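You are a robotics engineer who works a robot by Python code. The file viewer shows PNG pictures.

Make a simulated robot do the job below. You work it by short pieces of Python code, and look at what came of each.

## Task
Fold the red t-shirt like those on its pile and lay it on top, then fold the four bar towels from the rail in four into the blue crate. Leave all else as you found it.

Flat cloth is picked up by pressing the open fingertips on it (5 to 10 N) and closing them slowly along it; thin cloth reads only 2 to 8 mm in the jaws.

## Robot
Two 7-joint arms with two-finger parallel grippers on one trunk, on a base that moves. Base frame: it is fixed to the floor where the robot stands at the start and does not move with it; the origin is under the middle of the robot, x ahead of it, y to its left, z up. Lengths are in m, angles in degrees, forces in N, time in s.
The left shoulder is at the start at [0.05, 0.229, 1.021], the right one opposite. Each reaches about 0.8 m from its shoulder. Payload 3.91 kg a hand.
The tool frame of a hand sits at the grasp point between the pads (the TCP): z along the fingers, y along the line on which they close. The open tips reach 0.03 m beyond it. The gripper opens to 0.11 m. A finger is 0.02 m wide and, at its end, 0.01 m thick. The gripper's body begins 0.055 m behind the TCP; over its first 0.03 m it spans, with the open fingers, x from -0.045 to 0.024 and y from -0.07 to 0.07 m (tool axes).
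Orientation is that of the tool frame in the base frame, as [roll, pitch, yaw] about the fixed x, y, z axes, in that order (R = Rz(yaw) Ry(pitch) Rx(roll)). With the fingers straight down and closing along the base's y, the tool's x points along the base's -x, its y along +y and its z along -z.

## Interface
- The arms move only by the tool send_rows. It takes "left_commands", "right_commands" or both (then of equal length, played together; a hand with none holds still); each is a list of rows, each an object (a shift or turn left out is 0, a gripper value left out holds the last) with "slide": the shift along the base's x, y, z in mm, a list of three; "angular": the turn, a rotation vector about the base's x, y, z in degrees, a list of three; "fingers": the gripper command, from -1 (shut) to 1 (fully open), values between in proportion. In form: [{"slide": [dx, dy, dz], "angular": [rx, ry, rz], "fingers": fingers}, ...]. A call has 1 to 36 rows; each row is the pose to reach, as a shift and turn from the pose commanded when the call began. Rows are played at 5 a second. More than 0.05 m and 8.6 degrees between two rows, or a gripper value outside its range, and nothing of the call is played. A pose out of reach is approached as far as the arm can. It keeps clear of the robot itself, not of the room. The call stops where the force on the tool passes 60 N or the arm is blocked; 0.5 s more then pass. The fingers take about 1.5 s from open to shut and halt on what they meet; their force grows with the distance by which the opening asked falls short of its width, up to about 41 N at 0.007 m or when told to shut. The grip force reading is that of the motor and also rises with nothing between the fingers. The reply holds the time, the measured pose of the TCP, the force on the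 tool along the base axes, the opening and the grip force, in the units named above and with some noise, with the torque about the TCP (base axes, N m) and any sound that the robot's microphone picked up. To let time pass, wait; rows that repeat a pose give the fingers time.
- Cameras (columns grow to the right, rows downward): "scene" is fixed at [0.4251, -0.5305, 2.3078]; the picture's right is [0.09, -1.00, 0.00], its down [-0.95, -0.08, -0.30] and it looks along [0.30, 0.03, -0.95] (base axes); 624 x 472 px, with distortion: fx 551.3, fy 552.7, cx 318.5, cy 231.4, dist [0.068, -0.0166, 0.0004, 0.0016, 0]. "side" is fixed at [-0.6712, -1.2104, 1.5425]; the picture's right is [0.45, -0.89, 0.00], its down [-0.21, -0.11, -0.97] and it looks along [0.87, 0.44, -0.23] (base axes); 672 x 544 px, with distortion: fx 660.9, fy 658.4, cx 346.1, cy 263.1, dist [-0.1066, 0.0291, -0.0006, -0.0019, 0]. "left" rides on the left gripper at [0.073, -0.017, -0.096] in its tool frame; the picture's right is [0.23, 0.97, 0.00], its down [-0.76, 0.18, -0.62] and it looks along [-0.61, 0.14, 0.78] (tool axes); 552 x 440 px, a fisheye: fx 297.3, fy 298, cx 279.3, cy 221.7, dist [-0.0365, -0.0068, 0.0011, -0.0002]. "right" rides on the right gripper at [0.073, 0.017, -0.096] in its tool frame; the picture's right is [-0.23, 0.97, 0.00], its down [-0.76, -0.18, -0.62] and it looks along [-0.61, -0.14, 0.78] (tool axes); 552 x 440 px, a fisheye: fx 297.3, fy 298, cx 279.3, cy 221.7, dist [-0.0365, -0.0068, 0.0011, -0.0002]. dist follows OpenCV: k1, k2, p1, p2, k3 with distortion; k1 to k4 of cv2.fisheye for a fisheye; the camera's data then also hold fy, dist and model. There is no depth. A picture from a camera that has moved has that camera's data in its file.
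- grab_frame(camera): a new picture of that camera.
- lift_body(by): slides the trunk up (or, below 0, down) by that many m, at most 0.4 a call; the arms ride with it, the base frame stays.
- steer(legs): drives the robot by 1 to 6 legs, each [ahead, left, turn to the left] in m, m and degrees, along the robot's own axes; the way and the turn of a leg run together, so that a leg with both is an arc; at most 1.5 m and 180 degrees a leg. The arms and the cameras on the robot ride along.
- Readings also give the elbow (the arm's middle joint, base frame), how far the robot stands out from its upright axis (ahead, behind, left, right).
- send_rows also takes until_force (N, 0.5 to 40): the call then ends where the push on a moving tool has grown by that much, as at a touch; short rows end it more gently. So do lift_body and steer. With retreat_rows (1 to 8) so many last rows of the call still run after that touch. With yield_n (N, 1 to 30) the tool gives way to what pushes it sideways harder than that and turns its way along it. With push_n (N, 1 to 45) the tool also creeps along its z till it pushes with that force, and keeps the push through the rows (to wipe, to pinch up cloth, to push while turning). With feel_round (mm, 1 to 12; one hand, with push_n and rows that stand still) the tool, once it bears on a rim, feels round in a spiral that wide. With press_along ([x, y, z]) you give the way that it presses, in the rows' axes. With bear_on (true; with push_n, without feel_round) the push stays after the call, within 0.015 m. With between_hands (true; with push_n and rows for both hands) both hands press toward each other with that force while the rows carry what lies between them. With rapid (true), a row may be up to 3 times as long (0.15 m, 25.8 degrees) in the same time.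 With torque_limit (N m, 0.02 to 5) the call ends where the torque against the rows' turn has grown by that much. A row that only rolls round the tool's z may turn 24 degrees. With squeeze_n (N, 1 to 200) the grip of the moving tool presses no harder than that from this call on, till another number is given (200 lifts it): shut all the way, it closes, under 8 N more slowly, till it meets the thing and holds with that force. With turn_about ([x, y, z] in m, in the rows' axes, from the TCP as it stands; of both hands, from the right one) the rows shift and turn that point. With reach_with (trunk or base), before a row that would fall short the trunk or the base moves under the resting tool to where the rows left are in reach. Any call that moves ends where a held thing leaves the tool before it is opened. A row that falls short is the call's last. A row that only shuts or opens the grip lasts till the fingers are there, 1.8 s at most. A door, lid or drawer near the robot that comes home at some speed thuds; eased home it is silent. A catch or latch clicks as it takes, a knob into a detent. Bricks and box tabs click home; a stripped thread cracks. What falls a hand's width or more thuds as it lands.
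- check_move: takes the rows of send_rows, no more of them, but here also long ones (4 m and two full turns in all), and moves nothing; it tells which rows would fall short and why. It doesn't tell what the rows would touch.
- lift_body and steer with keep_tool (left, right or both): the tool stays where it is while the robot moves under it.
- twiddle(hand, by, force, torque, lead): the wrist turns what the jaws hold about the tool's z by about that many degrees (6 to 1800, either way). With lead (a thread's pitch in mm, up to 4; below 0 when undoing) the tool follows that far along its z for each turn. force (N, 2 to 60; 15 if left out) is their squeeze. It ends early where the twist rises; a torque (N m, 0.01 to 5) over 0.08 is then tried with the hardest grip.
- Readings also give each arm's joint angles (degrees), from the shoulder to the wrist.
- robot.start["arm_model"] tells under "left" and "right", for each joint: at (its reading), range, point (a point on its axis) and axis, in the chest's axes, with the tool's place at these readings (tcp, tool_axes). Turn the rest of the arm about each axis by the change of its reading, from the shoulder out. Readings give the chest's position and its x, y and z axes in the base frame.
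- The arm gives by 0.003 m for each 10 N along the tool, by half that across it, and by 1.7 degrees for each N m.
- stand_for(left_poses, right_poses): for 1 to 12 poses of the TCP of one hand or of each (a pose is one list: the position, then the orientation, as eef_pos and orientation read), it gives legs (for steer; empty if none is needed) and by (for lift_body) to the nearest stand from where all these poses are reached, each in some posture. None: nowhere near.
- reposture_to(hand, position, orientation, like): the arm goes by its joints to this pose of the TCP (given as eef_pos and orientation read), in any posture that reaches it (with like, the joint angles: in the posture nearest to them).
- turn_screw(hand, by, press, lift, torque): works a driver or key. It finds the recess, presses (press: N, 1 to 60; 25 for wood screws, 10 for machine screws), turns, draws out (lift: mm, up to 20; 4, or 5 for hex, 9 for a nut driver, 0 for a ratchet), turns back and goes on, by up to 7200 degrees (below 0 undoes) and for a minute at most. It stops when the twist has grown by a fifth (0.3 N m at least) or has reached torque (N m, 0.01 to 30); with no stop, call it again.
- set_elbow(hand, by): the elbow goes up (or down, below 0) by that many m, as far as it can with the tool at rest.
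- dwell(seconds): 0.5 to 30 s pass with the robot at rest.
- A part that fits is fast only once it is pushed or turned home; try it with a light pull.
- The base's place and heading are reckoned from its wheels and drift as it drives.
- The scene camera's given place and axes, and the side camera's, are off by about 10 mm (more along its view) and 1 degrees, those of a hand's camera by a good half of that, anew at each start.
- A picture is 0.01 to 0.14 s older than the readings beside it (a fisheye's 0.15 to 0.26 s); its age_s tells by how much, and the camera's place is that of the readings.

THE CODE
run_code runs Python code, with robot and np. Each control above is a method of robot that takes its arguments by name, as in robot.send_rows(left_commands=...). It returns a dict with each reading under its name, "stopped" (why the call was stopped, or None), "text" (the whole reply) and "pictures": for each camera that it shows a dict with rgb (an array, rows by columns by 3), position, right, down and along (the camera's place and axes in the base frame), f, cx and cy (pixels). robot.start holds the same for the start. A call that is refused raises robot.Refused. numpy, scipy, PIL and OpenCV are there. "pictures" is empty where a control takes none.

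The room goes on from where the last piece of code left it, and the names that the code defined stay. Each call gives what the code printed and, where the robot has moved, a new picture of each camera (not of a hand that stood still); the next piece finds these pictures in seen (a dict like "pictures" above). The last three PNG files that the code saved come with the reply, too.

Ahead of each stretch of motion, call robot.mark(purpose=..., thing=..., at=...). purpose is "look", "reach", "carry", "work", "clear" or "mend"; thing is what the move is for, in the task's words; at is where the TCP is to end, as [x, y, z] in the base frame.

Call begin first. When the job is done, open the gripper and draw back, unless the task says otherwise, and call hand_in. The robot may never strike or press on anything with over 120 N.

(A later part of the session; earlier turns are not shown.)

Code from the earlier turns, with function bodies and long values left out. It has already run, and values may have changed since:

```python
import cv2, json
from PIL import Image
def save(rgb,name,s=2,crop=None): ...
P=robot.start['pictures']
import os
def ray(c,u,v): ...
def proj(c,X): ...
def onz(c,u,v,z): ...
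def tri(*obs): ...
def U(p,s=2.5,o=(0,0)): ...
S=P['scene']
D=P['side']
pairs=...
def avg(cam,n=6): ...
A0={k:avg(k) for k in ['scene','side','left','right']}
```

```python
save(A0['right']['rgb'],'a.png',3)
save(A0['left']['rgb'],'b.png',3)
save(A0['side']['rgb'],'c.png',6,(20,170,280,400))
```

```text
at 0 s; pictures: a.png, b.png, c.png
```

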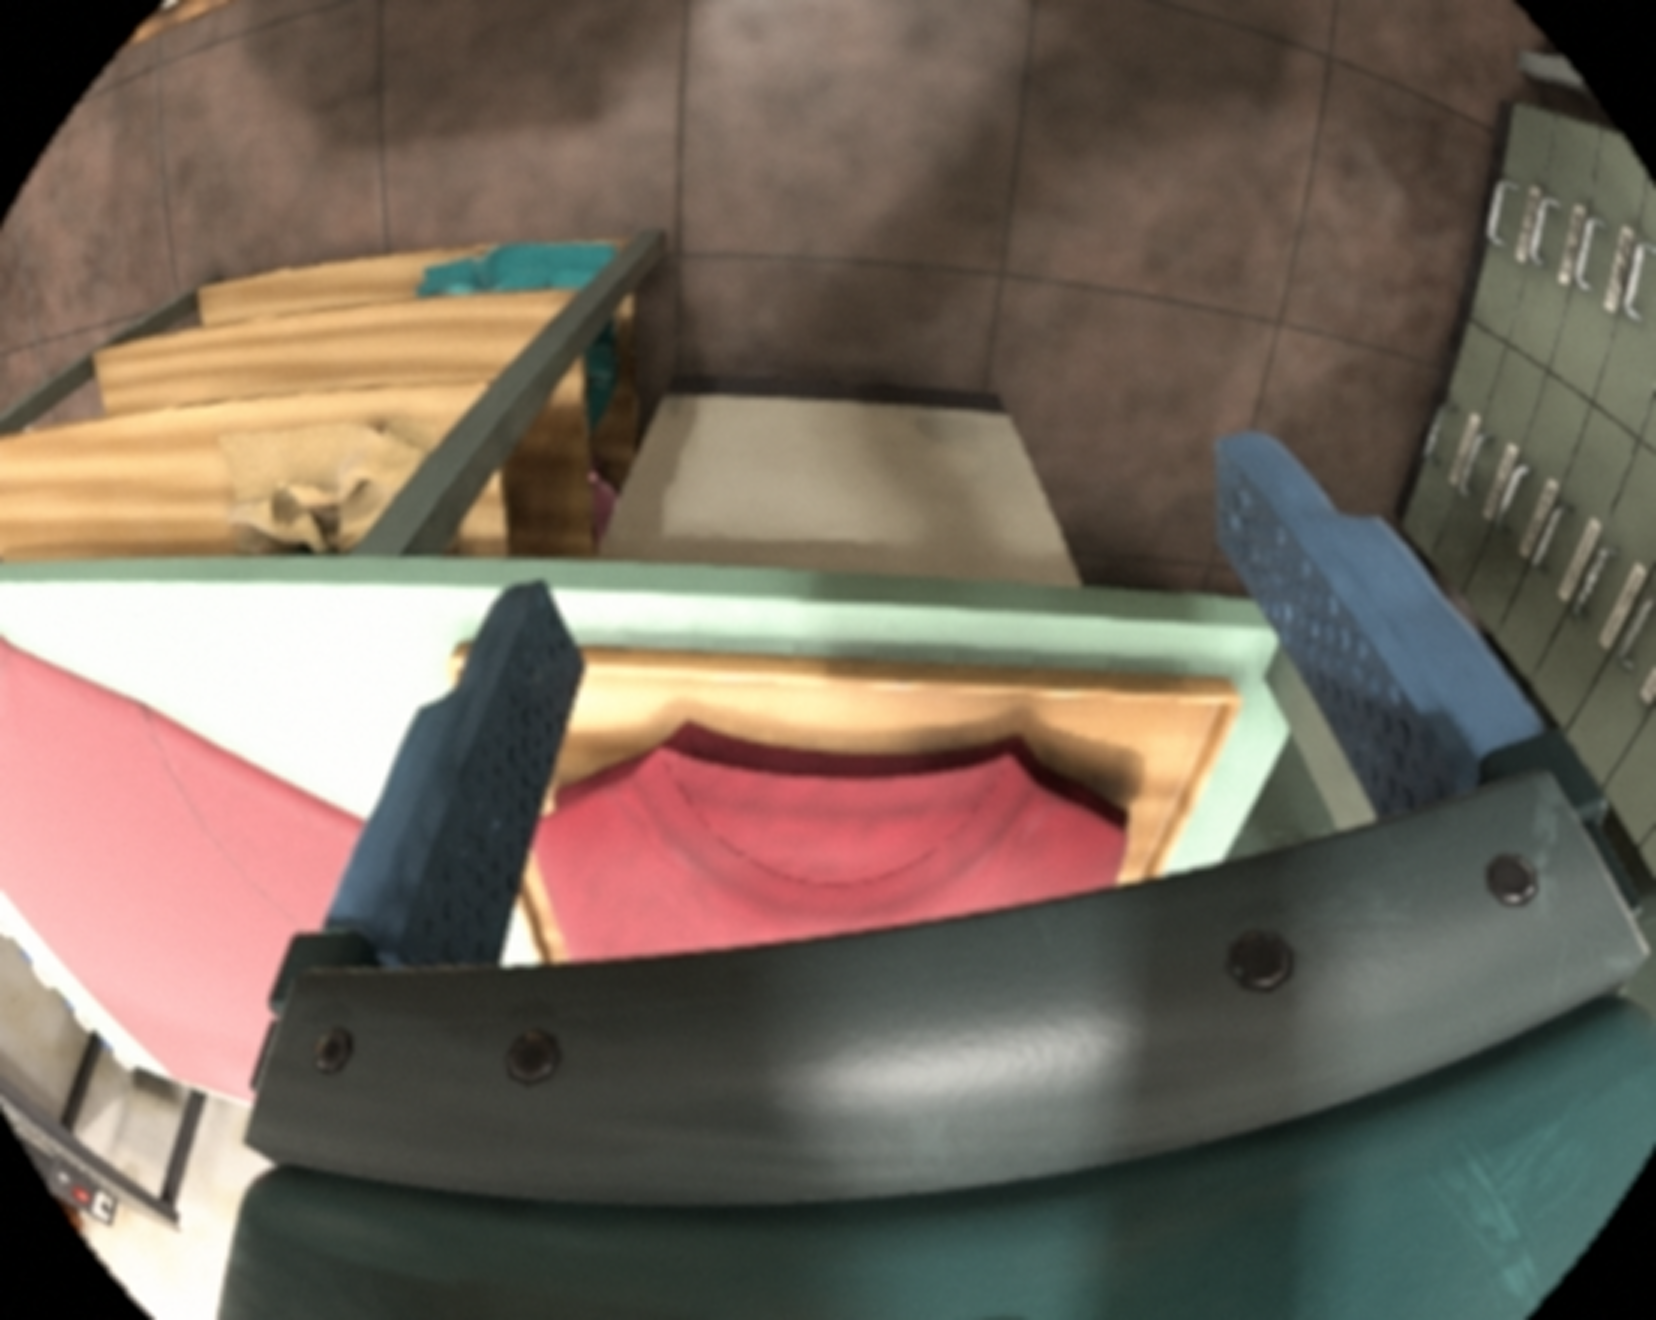

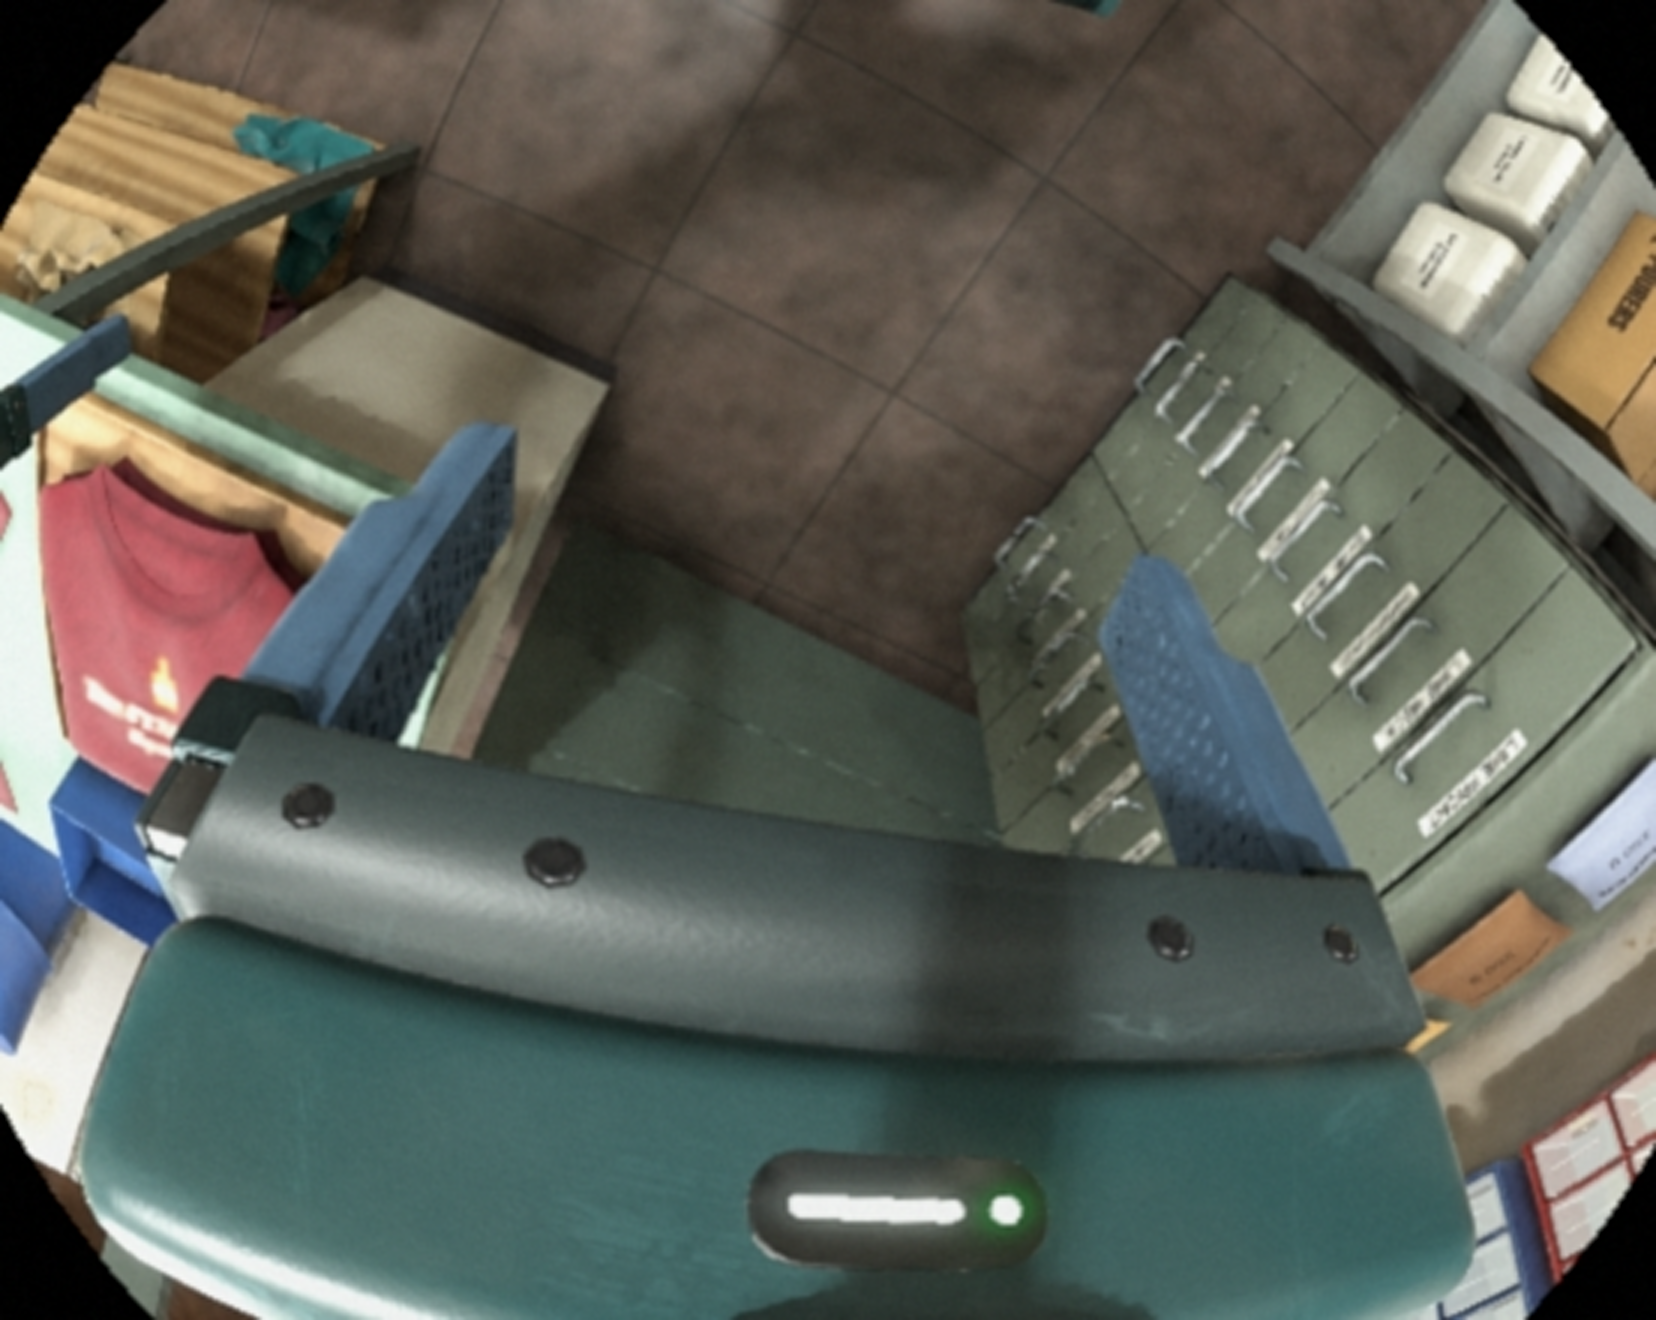

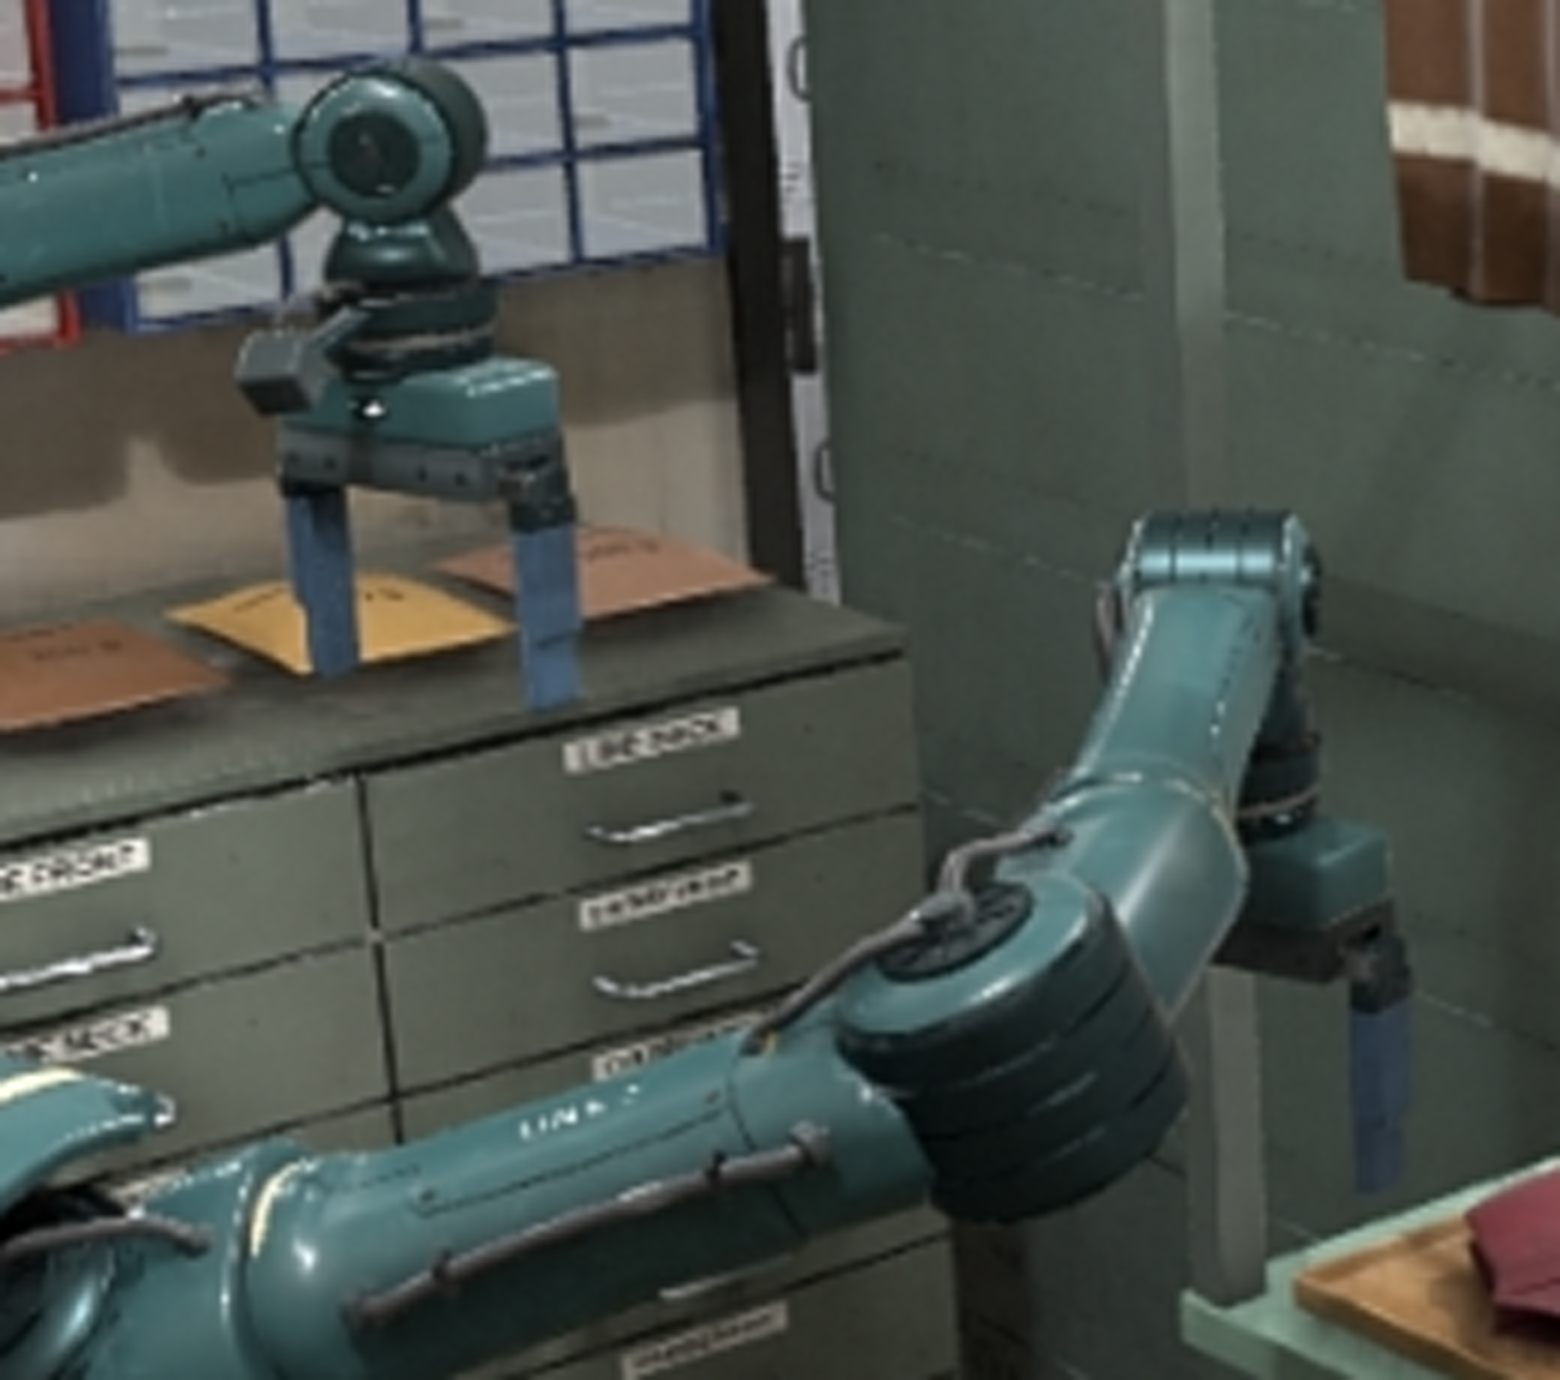

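```python
from scipy.spatial.transform import Rotation as Ro
from scipy.optimize import least_squares
def Rof(o): return Ro.from_euler('xyz',o,degrees=True).as_matrix()
def adj(c,p):
    c=dict(c); R=Ro.from_rotvec(np.radians(p[3:6])).as_matrix()
    c['position']=np.array(c['position'])+p[:3]
    for k in ['right','down','along']: c[k]=R@np.array(c[k])
    return c
sc=lambda x,y:('scene',*U((x,y),6,(190,70))); sd=lambda x,y:('side',*U((x,y),6,(210,290))); sd2=lambda x,y:('side',*U((x,y),6,(20,170)))
s25=lambda x,y:('scene',*U((x,y))); d25=lambda x,y:('side',*U((x,y)))
rh=lambda x,y:('right',*U((x,y),3)); lh=lambda x,y:('left',*U((x,y),3))
OB={'crFL':[sc(806,127),sd(1167,104)],'crFR':[sc(1415,385),sd(1645,247)],'crNR':[sc(1235,762),sd(1377,355)],'crNL':[sc(608,485),sd(889,190)],
'crNRb':[sc(1210,818),sd(1370,494)],'crNLb':[sc(617,553),sd(888,320)],
'trayNL':[sc(186,1408),sd(156,560),rh(1238,688)],'trayNR':[sc(895,1708),sd(703,812),rh(452,655)],'tabNL':[sd(43,572),rh(1277,628)],
'slvL_out':[sc(1124,1433),sd(1068,748)],'slvL_in':[sc(1382,1213),sd(1413,686)],'pit':[sc(1468,1283),sd(1491,742)],
'pnR':[sc(719,1552),sd(598,685),rh(662,745),lh(105,467)],'pnL':[sd(355,575),rh(1012,755),lh(252,535)],
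'hemL':[s25(1180,386),d25(1328,908)],'neckL':[s25(1179,1024),d25(1151,1223)],'neckR':[s25(1332,1078),d25(1333,1294)],
'grnL':[s25(1205,635),d25(1082,357)],'yelL':[s25(772,465),d25(826,343)],'beamend':[s25(124,522),d25(446,342)],
't1':[rh(1003,274),lh(657,270)],'t2':[rh(1280,322),lh(893,392),s25(300,978)]}
st=robot.start
def tip(h,sg,r=None):
    r=r or st
    return np.array(r[h+'_eef_pos'])+Rof(r[h+'_orientation'])@np.array([0,sg*(r[h+'_gripper_width']/2+0.005),0.03])
KN=[(tip('left',1),sd2(337,673)),(tip('left',-1),sd2(555,706)),(tip('right',-1),sd2(1380,1190)),(tip('left',-1),s25(250,980))]
print(proj(A0['scene'],tip('left',-1))*2.5, proj(A0['side'],np.array([k[0] for k in KN[:3]])),[k[1] for k in KN])
cams=['scene','side','left','right']; names=list(OB)
X0=np.array([tri(*[(A0[c],u,v) for c,u,v in OB[n]])[0] for n in names])
def res(x,show=False):
    C={c:adj(A0[c],x[6*i:6*i+6]) for i,c in enumerate(cams)}
    X=x[24:].reshape(-1,3); r=[]
    for i,c in enumerate(cams):
        s=1 if i<2 else .6
        r+=list(x[6*i:6*i+3]/(0.010*s))+list(x[6*i+3:6*i+6]/(0.8*s))
    for n,Xi in zip(names,X):
        for c,u,v in OB[n]:
            e=proj(C[c],Xi)[0]-[u,v]; r+=list(e/0.8)
            if show and np.abs(e).max()>1: print(n,c,e)
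        if n in('t1','t2'): r.append(Xi[2]/0.002)
    z=[X[names.index(n)][2] for n in ['crNRb','crNLb','tabNL']]+[X[names.index(n)][2]-0.004 for n in ['slvL_out','slvL_in','pit','hemL','neckL','neckR']]
    r+=list((np.array(z)-np.mean(z))/0.002)
    for Xk,(c,u,v) in KN:
        e=proj(C[c],Xk)[0]-[u,v]; r+=list(e/2.0)
        if show: print('kn',c,e)
    return np.array(r)
sol=least_squares(res,np.r_[np.zeros(24),X0.ravel()],loss='soft_l1')
res(sol.x,True); print(sol.x[:24].reshape(4,6))
for n,X in zip(names,sol.x[24:].reshape(-1,3)): print(n,X)
CORR={c:sol.x[6*i:6*i+6] for i,c in enumerate(cams)}
```

```text
[[237.992 986.565]] [[ 86.7375 283.902 ]
 [122.3893 289.6614]
 [259.2053 369.6521]] [('side', 75.75, 281.75), ('side', 112.08333333333333, 287.25), ('side', 249.58333333333334, 367.91666666666663), ('scene', 99.7, 391.7)]
trayNL scene [-1.9188  0.232 ]
tabNL side [4.8709 1.6927]
yelL side [ 1.5046 -0.1058]
t2 left [ 1.0006 -0.3908]
t2 scene [ 33.8669 -84.1972]
kn side [ 0.9406 -2.3675]
kn side [ 0.5468 -1.6099]
kn side [-0.2863 -0.797 ]
kn scene [-1.1413  2.036 ]
[[-0.0184  0.0265 -0.0007 -0.8463 -0.7809 -0.0023]
 [-0.003   0.0037  0.0081 -0.9428 -0.0019 -0.7739]
 [-0.0004  0.005   0.0176  0.9396  0.4471  0.9447]
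 [ 0.0046 -0.0115  0.0053  0.6324  1.07    0.0848]]
crFL [ 1.3171 -0.4639  0.877 ]
crFR [ 1.201  -0.7676  0.8798]
crNR [ 0.9999 -0.6912  0.8772]
crNL [ 1.1154 -0.3861  0.8744]
crNRb [ 1.0007 -0.6905  0.8048]
crNLb [ 1.1133 -0.3883  0.8037]
trayNL [ 0.6681 -0.2316  0.8071]
trayNR [ 0.5635 -0.5662  0.8147]
tabNL [ 0.6377 -0.2111  0.8054]
slvL_out [ 0.6953 -0.6639  0.8071]
slvL_in [ 0.8088 -0.7758  0.8086]
pit [ 0.7792 -0.818   0.8072]
pnR [ 0.623  -0.486   0.8257]
pnL [ 0.6598 -0.3427  0.8283]
hemL [ 1.1852 -0.9198  0.8085]
neckL [ 0.4587 -0.9184  0.807 ]
neckR [ 0.4228 -1.07    0.8083]
grnL [ 0.6708 -0.7539  1.4672]
yelL [ 0.7618 -0.4692  1.4648]
beamend [ 0.6872 -0.0574  1.4557]
t1 [ 0.667  -0.2021 -0.    ]
t2 [0.7765 0.1824 0.0003]
at 0 s; pictures: none, as the robot has not moved
```

```python
OB['t2']=OB['t2'][:2]; OB['tabNL']=[sd(43,572),rh(1277,628)]
OB['t3']=[lh(1043,181),s25(300,978)]
OB.pop('tabNL'); OB['tabNL']=[sd(43,572),sc(72,1432)]
names=list(OB)
X0=np.array([tri(*[(A0[c],u,v) for c,u,v in OB[n]])[0] for n in names]); print(X0[-2:])
sol=least_squares(res,np.r_[np.zeros(24),X0.ravel()],loss='soft_l1')
res(sol.x,True); print(sol.x[:24].reshape(4,6))
PT=dict(zip(names,sol.x[24:].reshape(-1,3)))
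for n in names: print(n,PT[n])
CORR={c:sol.x[6*i:6*i+6] for i,c in enumerate(cams)}
S=adj(A0['scene'],CORR['scene']);D=adj(A0['side'],CORR['side'])
ZT=0.805
for p in [(775,200),(1560,468),(505,775),(1480,1178),(840,915)]: print(p,onz(S,*U(p),ZT))
for p in [(543,965),(1440,1360),(1650,975),(900,838)]: print(p,onz(D,*U(p),ZT))
print('barrel ray right',ray(A0['right'],*U((180,15),3)))
for p in [(470,1085),(720,1350),(0,1165),(250,1105)]: print('barrel',p,ray(D,*U(p))[1])
```

```text
[[ 0.4202  0.271  -0.0257]
 [ 0.642  -0.1782  0.8111]]
trayNL side [0.0096 1.0221]
yelL side [ 2.1254 -0.1091]
kn side [ 0.9359 -0.2942]
kn side [0.3555 0.0133]
kn side [ 0.1101 -0.6548]
kn scene [-0.8977  0.66  ]
[[-0.007   0.0095 -0.0004 -0.1279 -0.1598  0.1523]
 [ 0.0043 -0.0046  0.0045 -0.2823  0.3115 -0.5816]
 [ 0.0014  0.0032  0.0027  0.3452 -0.1369  0.3197]
 [ 0.0003 -0.0041 -0.0009 -0.336   0.3142 -0.68  ]]
crFL [ 1.3091 -0.4611  0.8743]
crFR [ 1.1944 -0.7638  0.8742]
crNR [ 0.9945 -0.6883  0.8735]
crNL [ 1.1087 -0.3839  0.8735]
crNRb [ 0.9945 -0.6868  0.8014]
crNLb [ 1.1072 -0.3849  0.801 ]
trayNL [ 0.662  -0.2346  0.8101]
trayNR [ 0.5591 -0.5648  0.8157]
slvL_out [ 0.691  -0.6613  0.8045]
slvL_in [ 0.8037 -0.7725  0.8054]
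pit [ 0.7742 -0.8147  0.8038]
pnR [ 0.618  -0.4849  0.8276]
pnL [ 0.6533 -0.3436  0.8315]
hemL [ 1.1765 -0.9144  0.8041]
neckL [ 0.455  -0.9159  0.8042]
neckR [ 0.4192 -1.067   0.8048]
grnL [ 0.6733 -0.7591  1.4621]
yelL [ 0.7637 -0.4747  1.4622]
beamend [ 0.6882 -0.0627  1.4581]
t1 [ 0.6775 -0.2183  0.    ]
t2 [0.7927 0.1583 0.0001]
t3 [ 0.4214  0.2912 -0.0676]
tabNL [ 0.6492 -0.1823  0.801 ]
(775, 200) [ 1.3869 -0.4106  0.805 ]
(1560, 468) [ 1.1085 -1.3447  0.805 ]
(505, 775) [ 0.6449 -0.1847  0.805 ]
(1480, 1178) [ 0.3424 -1.2047  0.805 ]
(840, 915) [ 0.5297 -0.5603  0.805 ]
(543, 965) [ 0.639  -0.1899  0.805 ]
(1440, 1360) [ 0.3724 -1.1515  0.805 ]
(1650, 975) [ 1.1279 -1.2715  0.805 ]
(900, 838) [ 1.169  -0.3634  0.805 ]
barrel ray right (array([ 0.3872, -0.3481,  1.0952]), array([-0.334 , -0.5714, -0.7496]))
barrel (470, 1085) [ 0.6667  0.5811 -0.4667]
barrel (720, 1350) [ 0.6775  0.4233 -0.6014]
barrel (0, 1165) [ 0.4765  0.7451 -0.4667]
barrel (250, 1105) [ 0.5826  0.6689 -0.4616]
at 0 s; pictures: none, as the robot has not moved
```

```python
OB.pop('t3'); names=list(OB)
X0=np.array([PT[n] for n in names])
sol=least_squares(res,np.r_[np.zeros(24),X0.ravel()],loss='soft_l1')
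PT=dict(zip(names,sol.x[24:].reshape(-1,3))); CORR={c:sol.x[6*i:6*i+6] for i,c in enumerate(cams)}
S=adj(A0['scene'],CORR['scene']);D=adj(A0['side'],CORR['side']); ZT=0.801
a=onz(S,*U((775,200)),ZT);b=onz(S,*U((1560,468)),ZT);c_=PT['tabNL'];d=onz(S,*U((1480,1178)),ZT)
print(np.degrees(np.arctan2(*(a-b)[1::-1]))-90,np.degrees(np.arctan2(*(c_-d)[1::-1]))-90,np.degrees(np.arctan2(*(a-c_)[1::-1])),np.linalg.norm(a-c_))
TH=-16.7; 
def Rz(a): return Ro.from_euler('z',a,degrees=True).as_matrix()
RT=Rz(TH); OT=np.array([c_[0],c_[1],0])
def T2B(p): return OT+RT@np.array(p,float)
def B2T(p): return (np.array(p,float)-OT)@RT
for n in names: print(n,B2T(PT[n]))
def ortho(c,z,xr=(-0.1,0.9),yr=(0.1,-1.6),ppm=900,grid=0.1,f=None):
    f=f or T2B
    xs=np.arange(xr[1],xr[0],-1/ppm); ys=np.arange(yr[0],yr[1],-1/ppm)
    Y,X=np.meshgrid(ys,xs); Pn=np.stack([X.ravel(),Y.ravel(),np.full(X.size,z)],1)
    o=f([0,0,0]); M=np.array([f(e)-o for e in np.eye(3)]); Pb=o+Pn@M
    if c.get('model')=='fisheye': uv=proj(c,Pb)
    else:
        Q=(Pb-c['position'])@np.array([c['right'],c['down'],c['along']]).T; x=Q[:,0]/Q[:,2];y=Q[:,1]/Q[:,2];r2=x*x+y*y;k=c['dist']
        g=1+k[0]*r2+k[1]*r2*r2
        uv=np.stack([c['cx']+c['f']*(x*g+2*k[2]*x*y+k[3]*(r2+2*x*x)),c['cy']+c['fy']*(y*g+k[2]*(r2+2*y*y)+2*k[3]*x*y)],1)
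    im=cv2.remap(c['rgb'],uv[:,0].reshape(X.shape).astype(np.float32),uv[:,1].reshape(X.shape).astype(np.float32),cv2.INTER_CUBIC)
    if grid:
        ov=im.copy()
        for gx in np.arange(np.ceil(xr[0]/grid)*grid,xr[1],grid):
            r=int(round((xr[1]-gx)*ppm)); cv2.line(ov,(0,r),(im.shape[1],r),(255,255,255),1); cv2.putText(im,'%.2f'%gx,(2,r-2),0,.45,(0,255,255),1);cv2.putText(ov,'%.2f'%gx,(2,r-2),0,.45,(0,255,255),1)
        for gy in np.arange(np.ceil(yr[1]/grid)*grid,yr[0],grid):
            q=int(round((yr[0]-gy)*ppm)); cv2.line(ov,(q,0),(q,im.shape[0]),(255,255,255),1); cv2.putText(im,'%.2f'%gy,(q+2,12),0,.45,(0,255,255),1);cv2.putText(ov,'%.2f'%gy,(q+2,12),0,.45,(0,255,255),1)
        im=cv2.addWeighted(im,.65,ov,.35,0)
    return im
Image.fromarray(ortho(S,0.805)).save('a.png');Image.fromarray(ortho(D,0.805)).save('b.png')
save(A0['right']['rgb'],'c.png',8,(0,0,160,110))
print('robot in table frame',B2T([0,0,0]),B2T(D['position']))
```

```text
-16.409445846137586 -16.58096577208248 -17.051094123273543 0.7726553398606949
crFL [ 0.7101 -0.0764  0.8757]
crFR [ 0.6886 -0.3983  0.8753]
crNR [ 0.4761 -0.3838  0.8745]
crNL [ 0.4969 -0.0603  0.8747]
crNRb [ 0.4753 -0.3826  0.8027]
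crNLb [ 0.4957 -0.0619  0.8024]
trayNL [ 0.0275 -0.0464  0.8123]
trayNR [ 0.0244 -0.3911  0.8162]
slvL_out [ 0.1781 -0.4457  0.8057]
slvL_in [ 0.3179 -0.5195  0.8066]
pit [ 0.3019 -0.5683  0.805 ]
pnR [ 0.0578 -0.2977  0.8283]
pnL [ 0.0516 -0.1523  0.8322]
hemL [ 0.7148 -0.5476  0.8054]
neckL [ 0.026  -0.7574  0.8055]
neckR [ 0.0353 -0.9122  0.8062]
grnL [ 0.1917 -0.5425  1.4618]
yelL [ 0.1957 -0.2443  1.4619]
beamend [0.0045 0.1276 1.4579]
t1 [ 0.0418 -0.0228 -0.    ]
t2 [0.0453 0.3718 0.0001]
tabNL [0.     0.     0.8022]
robot in table frame [-0.6727 -0.0107  0.    ] [-0.9595 -1.3668  1.5466]
at 0 s; pictures: a.png, b.png, c.png
```

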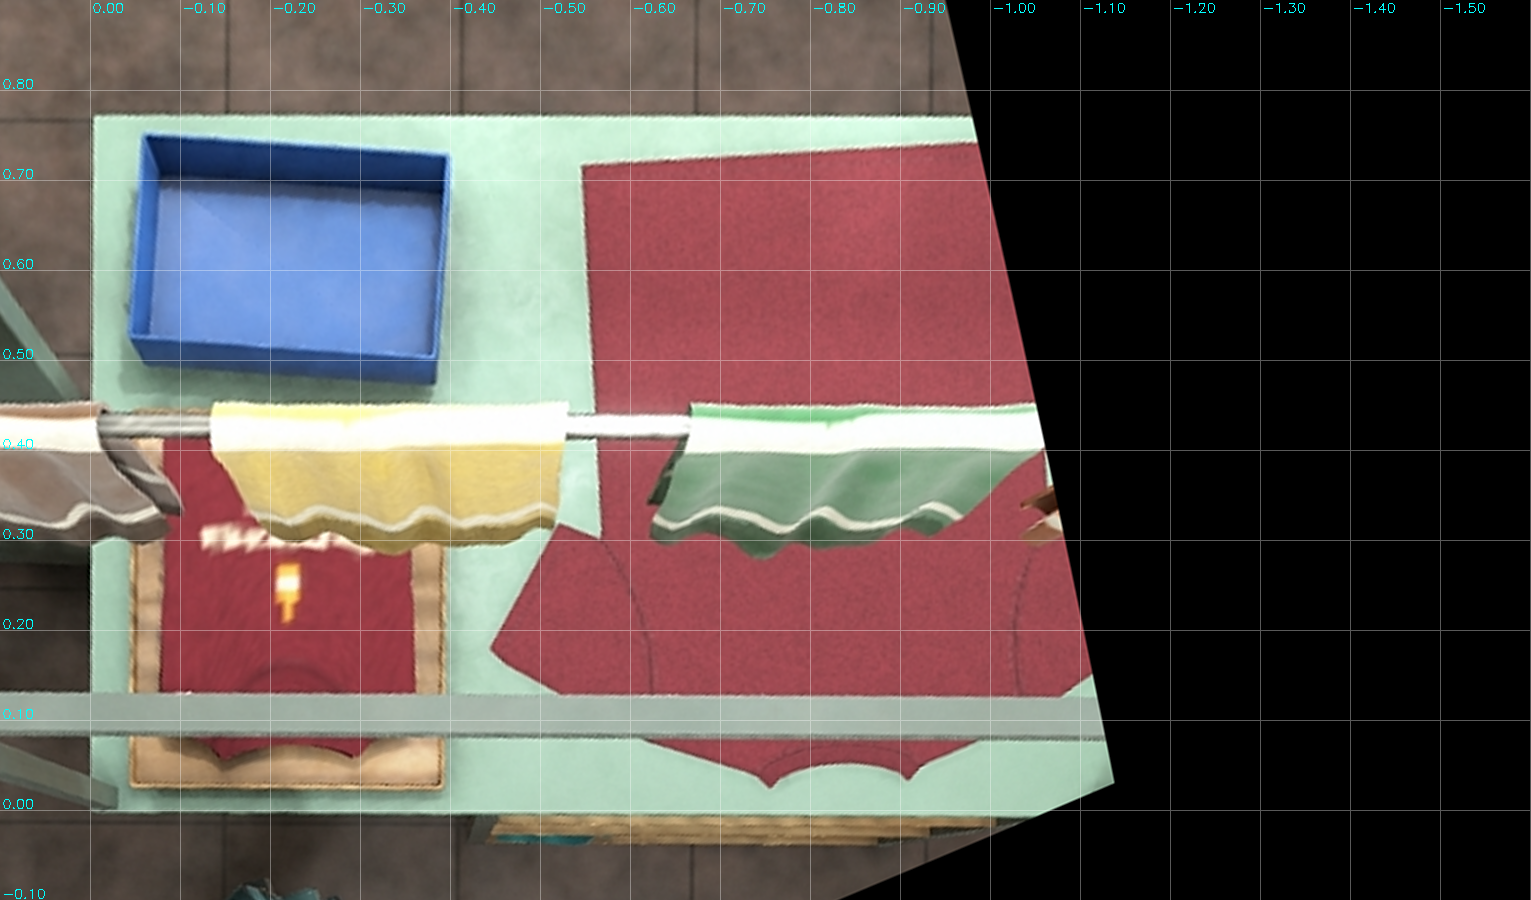

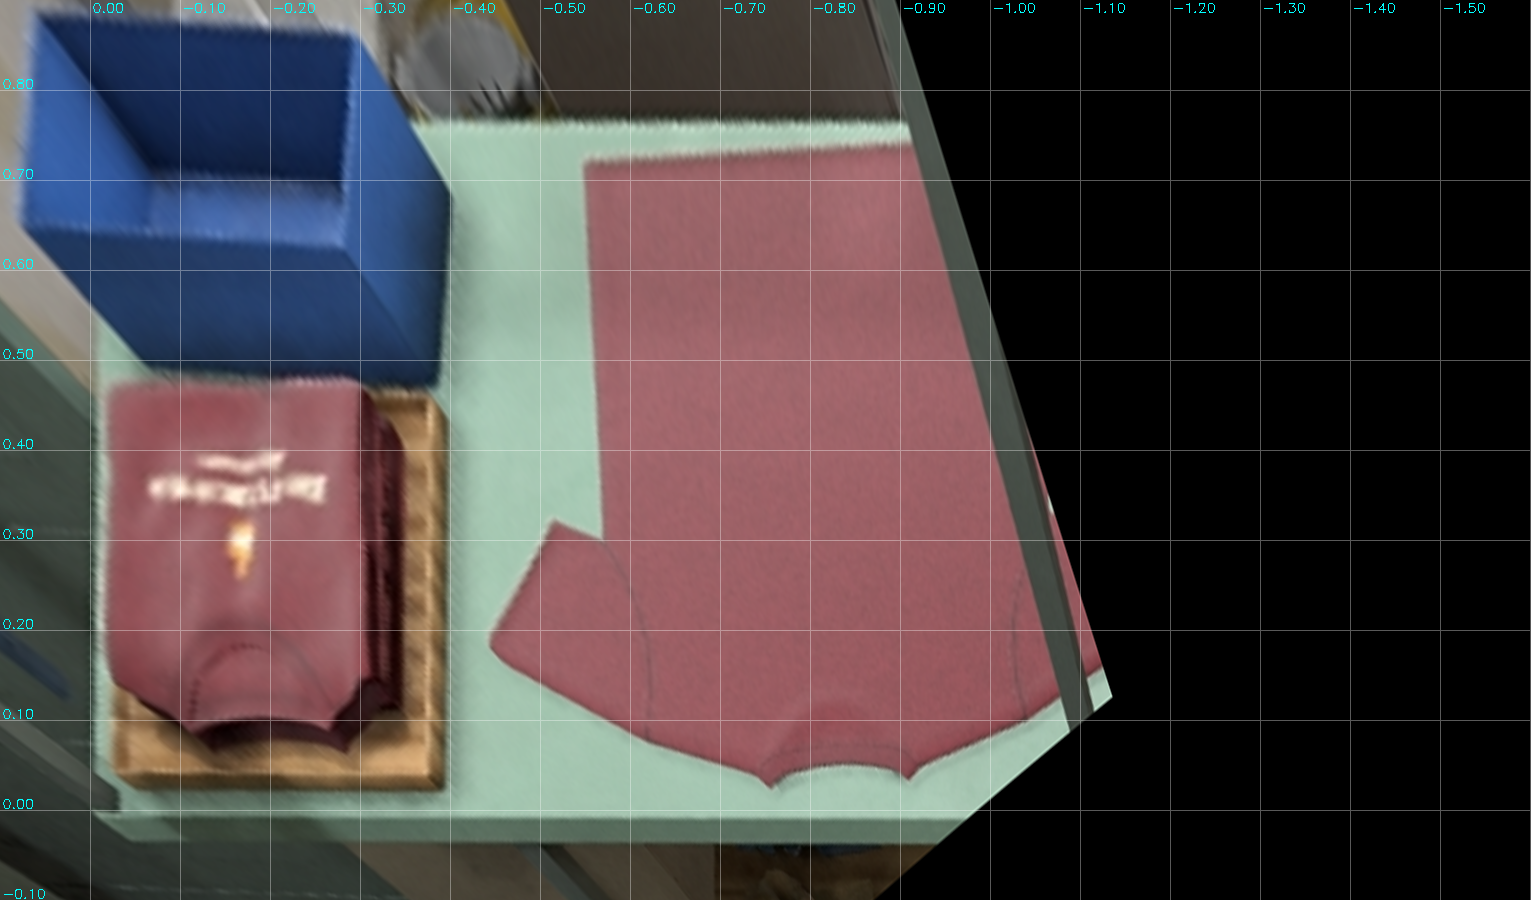

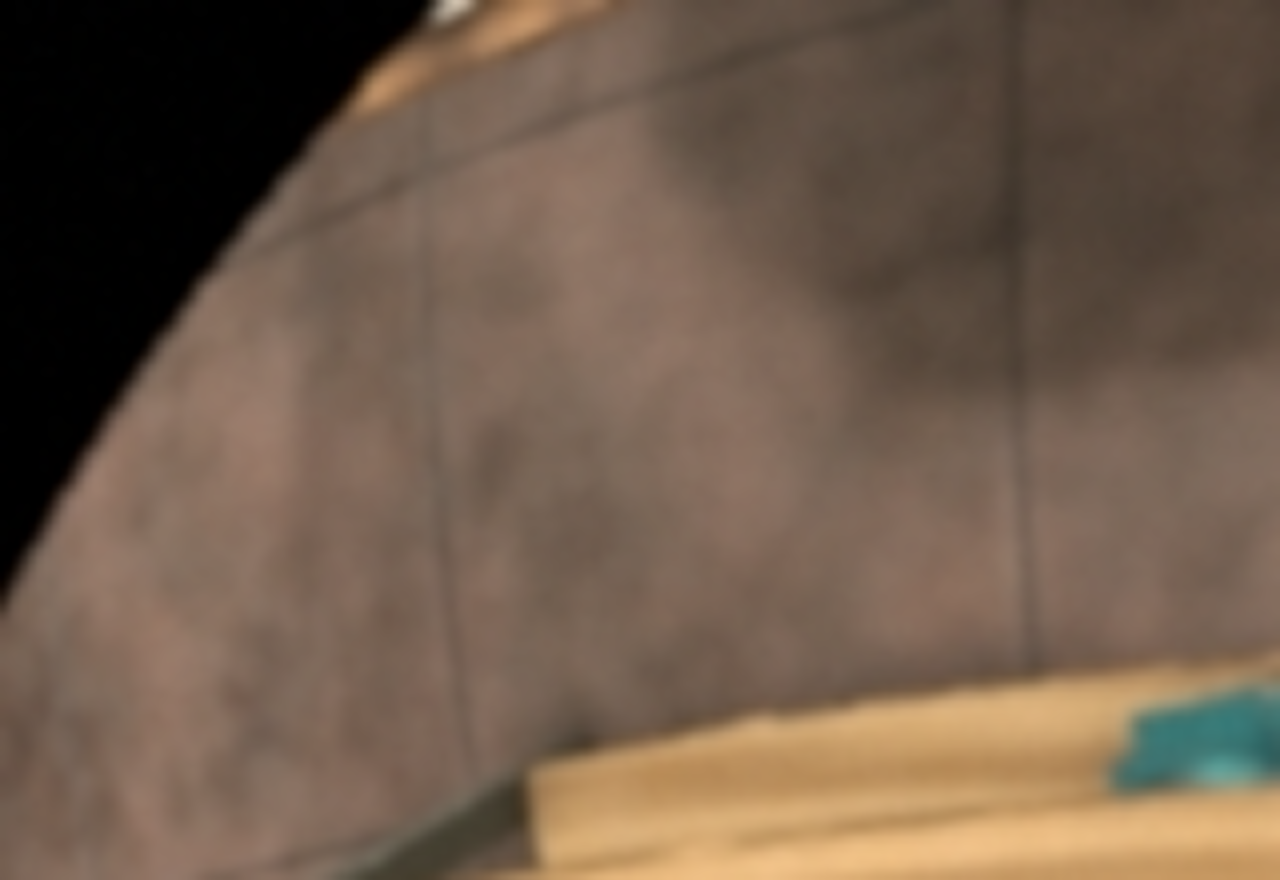

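```python
from scipy.spatial.transform import Slerp
from scipy.interpolate import PchipInterpolator
LAST=dict(robot.start)
def upd(r):
    global LAST
    LAST={**LAST,**r}; return r
def pose(h): return np.array(LAST[h+'_eef_pos'],float),Rof(LAST[h+'_orientation'])
def eul(R): return Ro.from_matrix(R).as_euler('xyz',degrees=True)
DOWN=np.diag([-1.,1.,-1.])
def Ry(a): return Ro.from_euler('y',a,degrees=True).as_matrix()
def Rx(a): return Ro.from_euler('x',a,degrees=True).as_matrix()
def ori(yaw=0,tilt=0,roll=0): return Rz(yaw)@Rx(roll)@Ry(-tilt)@DOWN   # tilt>0: fingers lean toward the hand's heading
def ang(Ra,Rb): return np.degrees(Ro.from_matrix(Rb@Ra.T).magnitude())
def plan(paths,v=0.035,w=7.0,nmin=1,ease=True):
    """paths: {hand:[(p,R,g or None),...]} same count; returns {hand:[(p,R,g)...]} dense"""
    W={h:[(*pose(h),None)]+list(ps) for h,ps in paths.items()}
    k=len(next(iter(W.values())))
    dur=np.array([max(max(np.linalg.norm(np.array(W[h][i+1][0])-W[h][i][0])/v,ang(W[h][i][1],W[h][i+1][1])/w,0.3) for h in W) for i in range(k-1)])
    T=np.r_[0,np.cumsum(dur)]; n=max(nmin,int(np.ceil(T[-1]*(1.12 if ease else 1))))
    while True:
        s=np.arange(1,n+1)/n
        if ease and n>3:
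            vel=np.minimum(1,np.minimum(np.arange(1,n+1),np.arange(n,0,-1))/2.2); s=np.cumsum(vel)/vel.sum()
        t=np.minimum(s*T[-1],T[-1]); out={}; ok=True
        for h in W:
            Pp=np.array([x[0] for x in W[h]],float)
            pp=PchipInterpolator(T,Pp)(t) if k>2 else Pp[0]+np.outer(t/T[-1],Pp[1]-Pp[0])
            RR=Slerp(T,Ro.from_matrix([x[1] for x in W[h]]))(t).as_matrix()
            gs=[W[h][min(k-1,max(1,np.searchsorted(T,ti-1e-9)))][2] for ti in t]
            out[h]=list(zip(pp,RR,gs))
            q=[W[h][0]]+out[h]
            if max(np.linalg.norm(q[i+1][0]-q[i][0]) for i in range(n))>0.048 or max(ang(q[i][1],q[i+1][1]) for i in range(n))>8.3: ok=False
        if ok: return out
        n+=1
def rows(h,seq,base=None):
    p0,R0=base or pose(h); out=[]
    for p,R,g in seq:
        r={'slide':[float(x) for x in (np.array(p)-p0)*1000],'angular':[float(x) for x in Ro.from_matrix(R@R0.T).as_rotvec(degrees=True)]}
        if g is not None: r['fingers']=float(g)
        out.append(r)
    return out
def chk(pl):
    r=robot.check_move(**{h+'_commands':rows(h,s) for h,s in pl.items()}); return r['text']
p,R=pose('right'); R1=ori(-120,35); p1=p+R[:,2]*-0.19+R1[:,2]*0.19
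pl=plan({'right':[(p1,R1,None)]}); print(len(pl['right']),p1,B2T(p1)); print(chk(pl))
```

```text
20 [ 0.405  -0.4582  1.0348] [-0.1531 -0.3332  1.0348]
every row is in reach
at 0 s; pictures: scene, side
```

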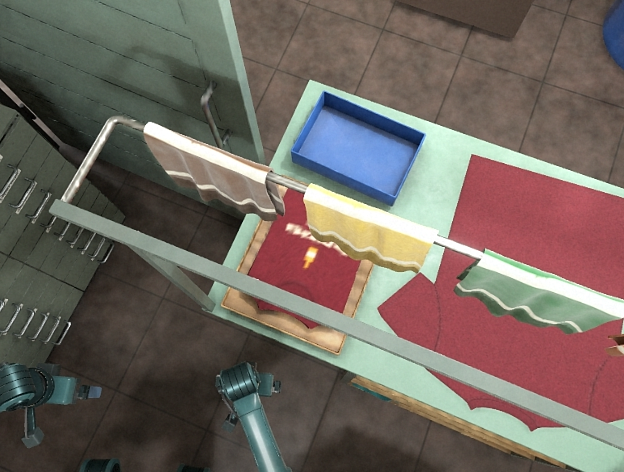

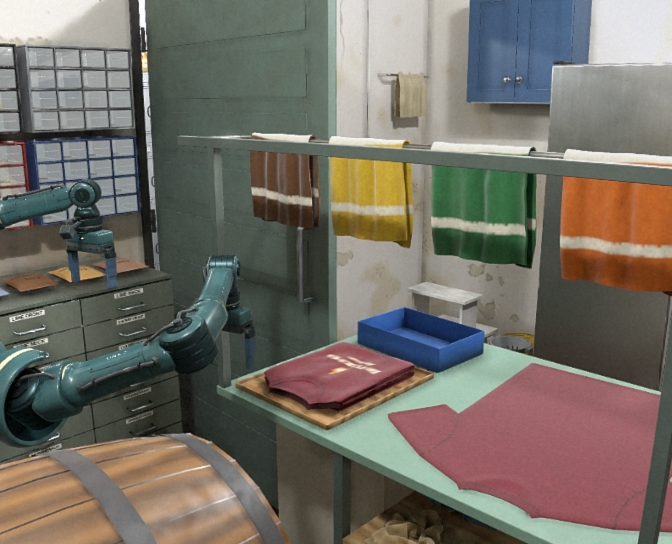

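```python
def brief(r):
    s='t=%.1f stop=%s'%(r['t'],r['stopped'])
    for h in ['left','right']:
        s+='\n %s T%s rpy%s F%s w=%.4f gf=%.1f elbT%s q%s'%(h[0],np.round(B2T(r[h+'_eef_pos']),4),r[h+'_orientation'],r[h+'_ft_force'],r[h+'_gripper_width'],r[h+'_finger_force'],np.round(B2T(r[h+'_elbow']),2),np.round(r[h+'_joint angles']).astype(int).tolist())
    s+='\n base %s chest %s out %s'%(r['robot x, y, heading'],r['chest position'],r['stands out'])
    extra=[l for l in r['text'].split('\n') if not any(l.startswith(k) for k in ['t:','left_','right_','trunk travel','robot x','stands out','chest '])]
    if extra: s+='\n '+' | '.join(extra)
    print(s)
def play(pl,show=True,**kw):
    n=len(next(iter(pl.values()))); nc=int(np.ceil(n/36)); m=int(np.ceil(n/nc)); base={h:None for h in pl}
    for i in range(0,n,m):
        r=upd(robot.send_rows(**{h+'_commands':rows(h,s[i:i+m],base[h]) for h,s in pl.items()},**kw))
        if r['stopped']: break
        base={h:s[min(i+m,n)-1][:2] for h,s in pl.items()}
    if show: brief(r)
    return r
robot.mark(purpose='look',thing='the way to the red t-shirt',at=p1.tolist())
r=play(pl)
V1=avg('right',4); save(V1['rgb'],'a.png',3)
```

```text
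t=4.5 stop=None
 l T[-0.2727  0.094   1.1521] rpy[-179.5, 0.0, 179.9] F[-0.2, -0.2, -0.1] w=0.1101 gf=0.0 elbT[-0.5   0.27  1.26] q[143, 2, -110, 63, 144, -102, 56]
 r T[-0.1535 -0.3337  1.0355] rpy[179.9, 34.7, 60.0] F[-0.1, -1.8, 0.7] w=0.1101 gf=0.0 elbT[-0.37 -0.4   1.19] q[148, 50, -143, 89, -80, 115, -43]
 base [0.0017, 0.0059, 0.3] chest [-0.0001, -0.0001, 1.021] out [0.51, 0.3, 0.3, 0.53]
 right joints allow a turn about the tool's z of: [210.0, -120.0]
at 4 s; pictures: scene, right, side, a.png
```

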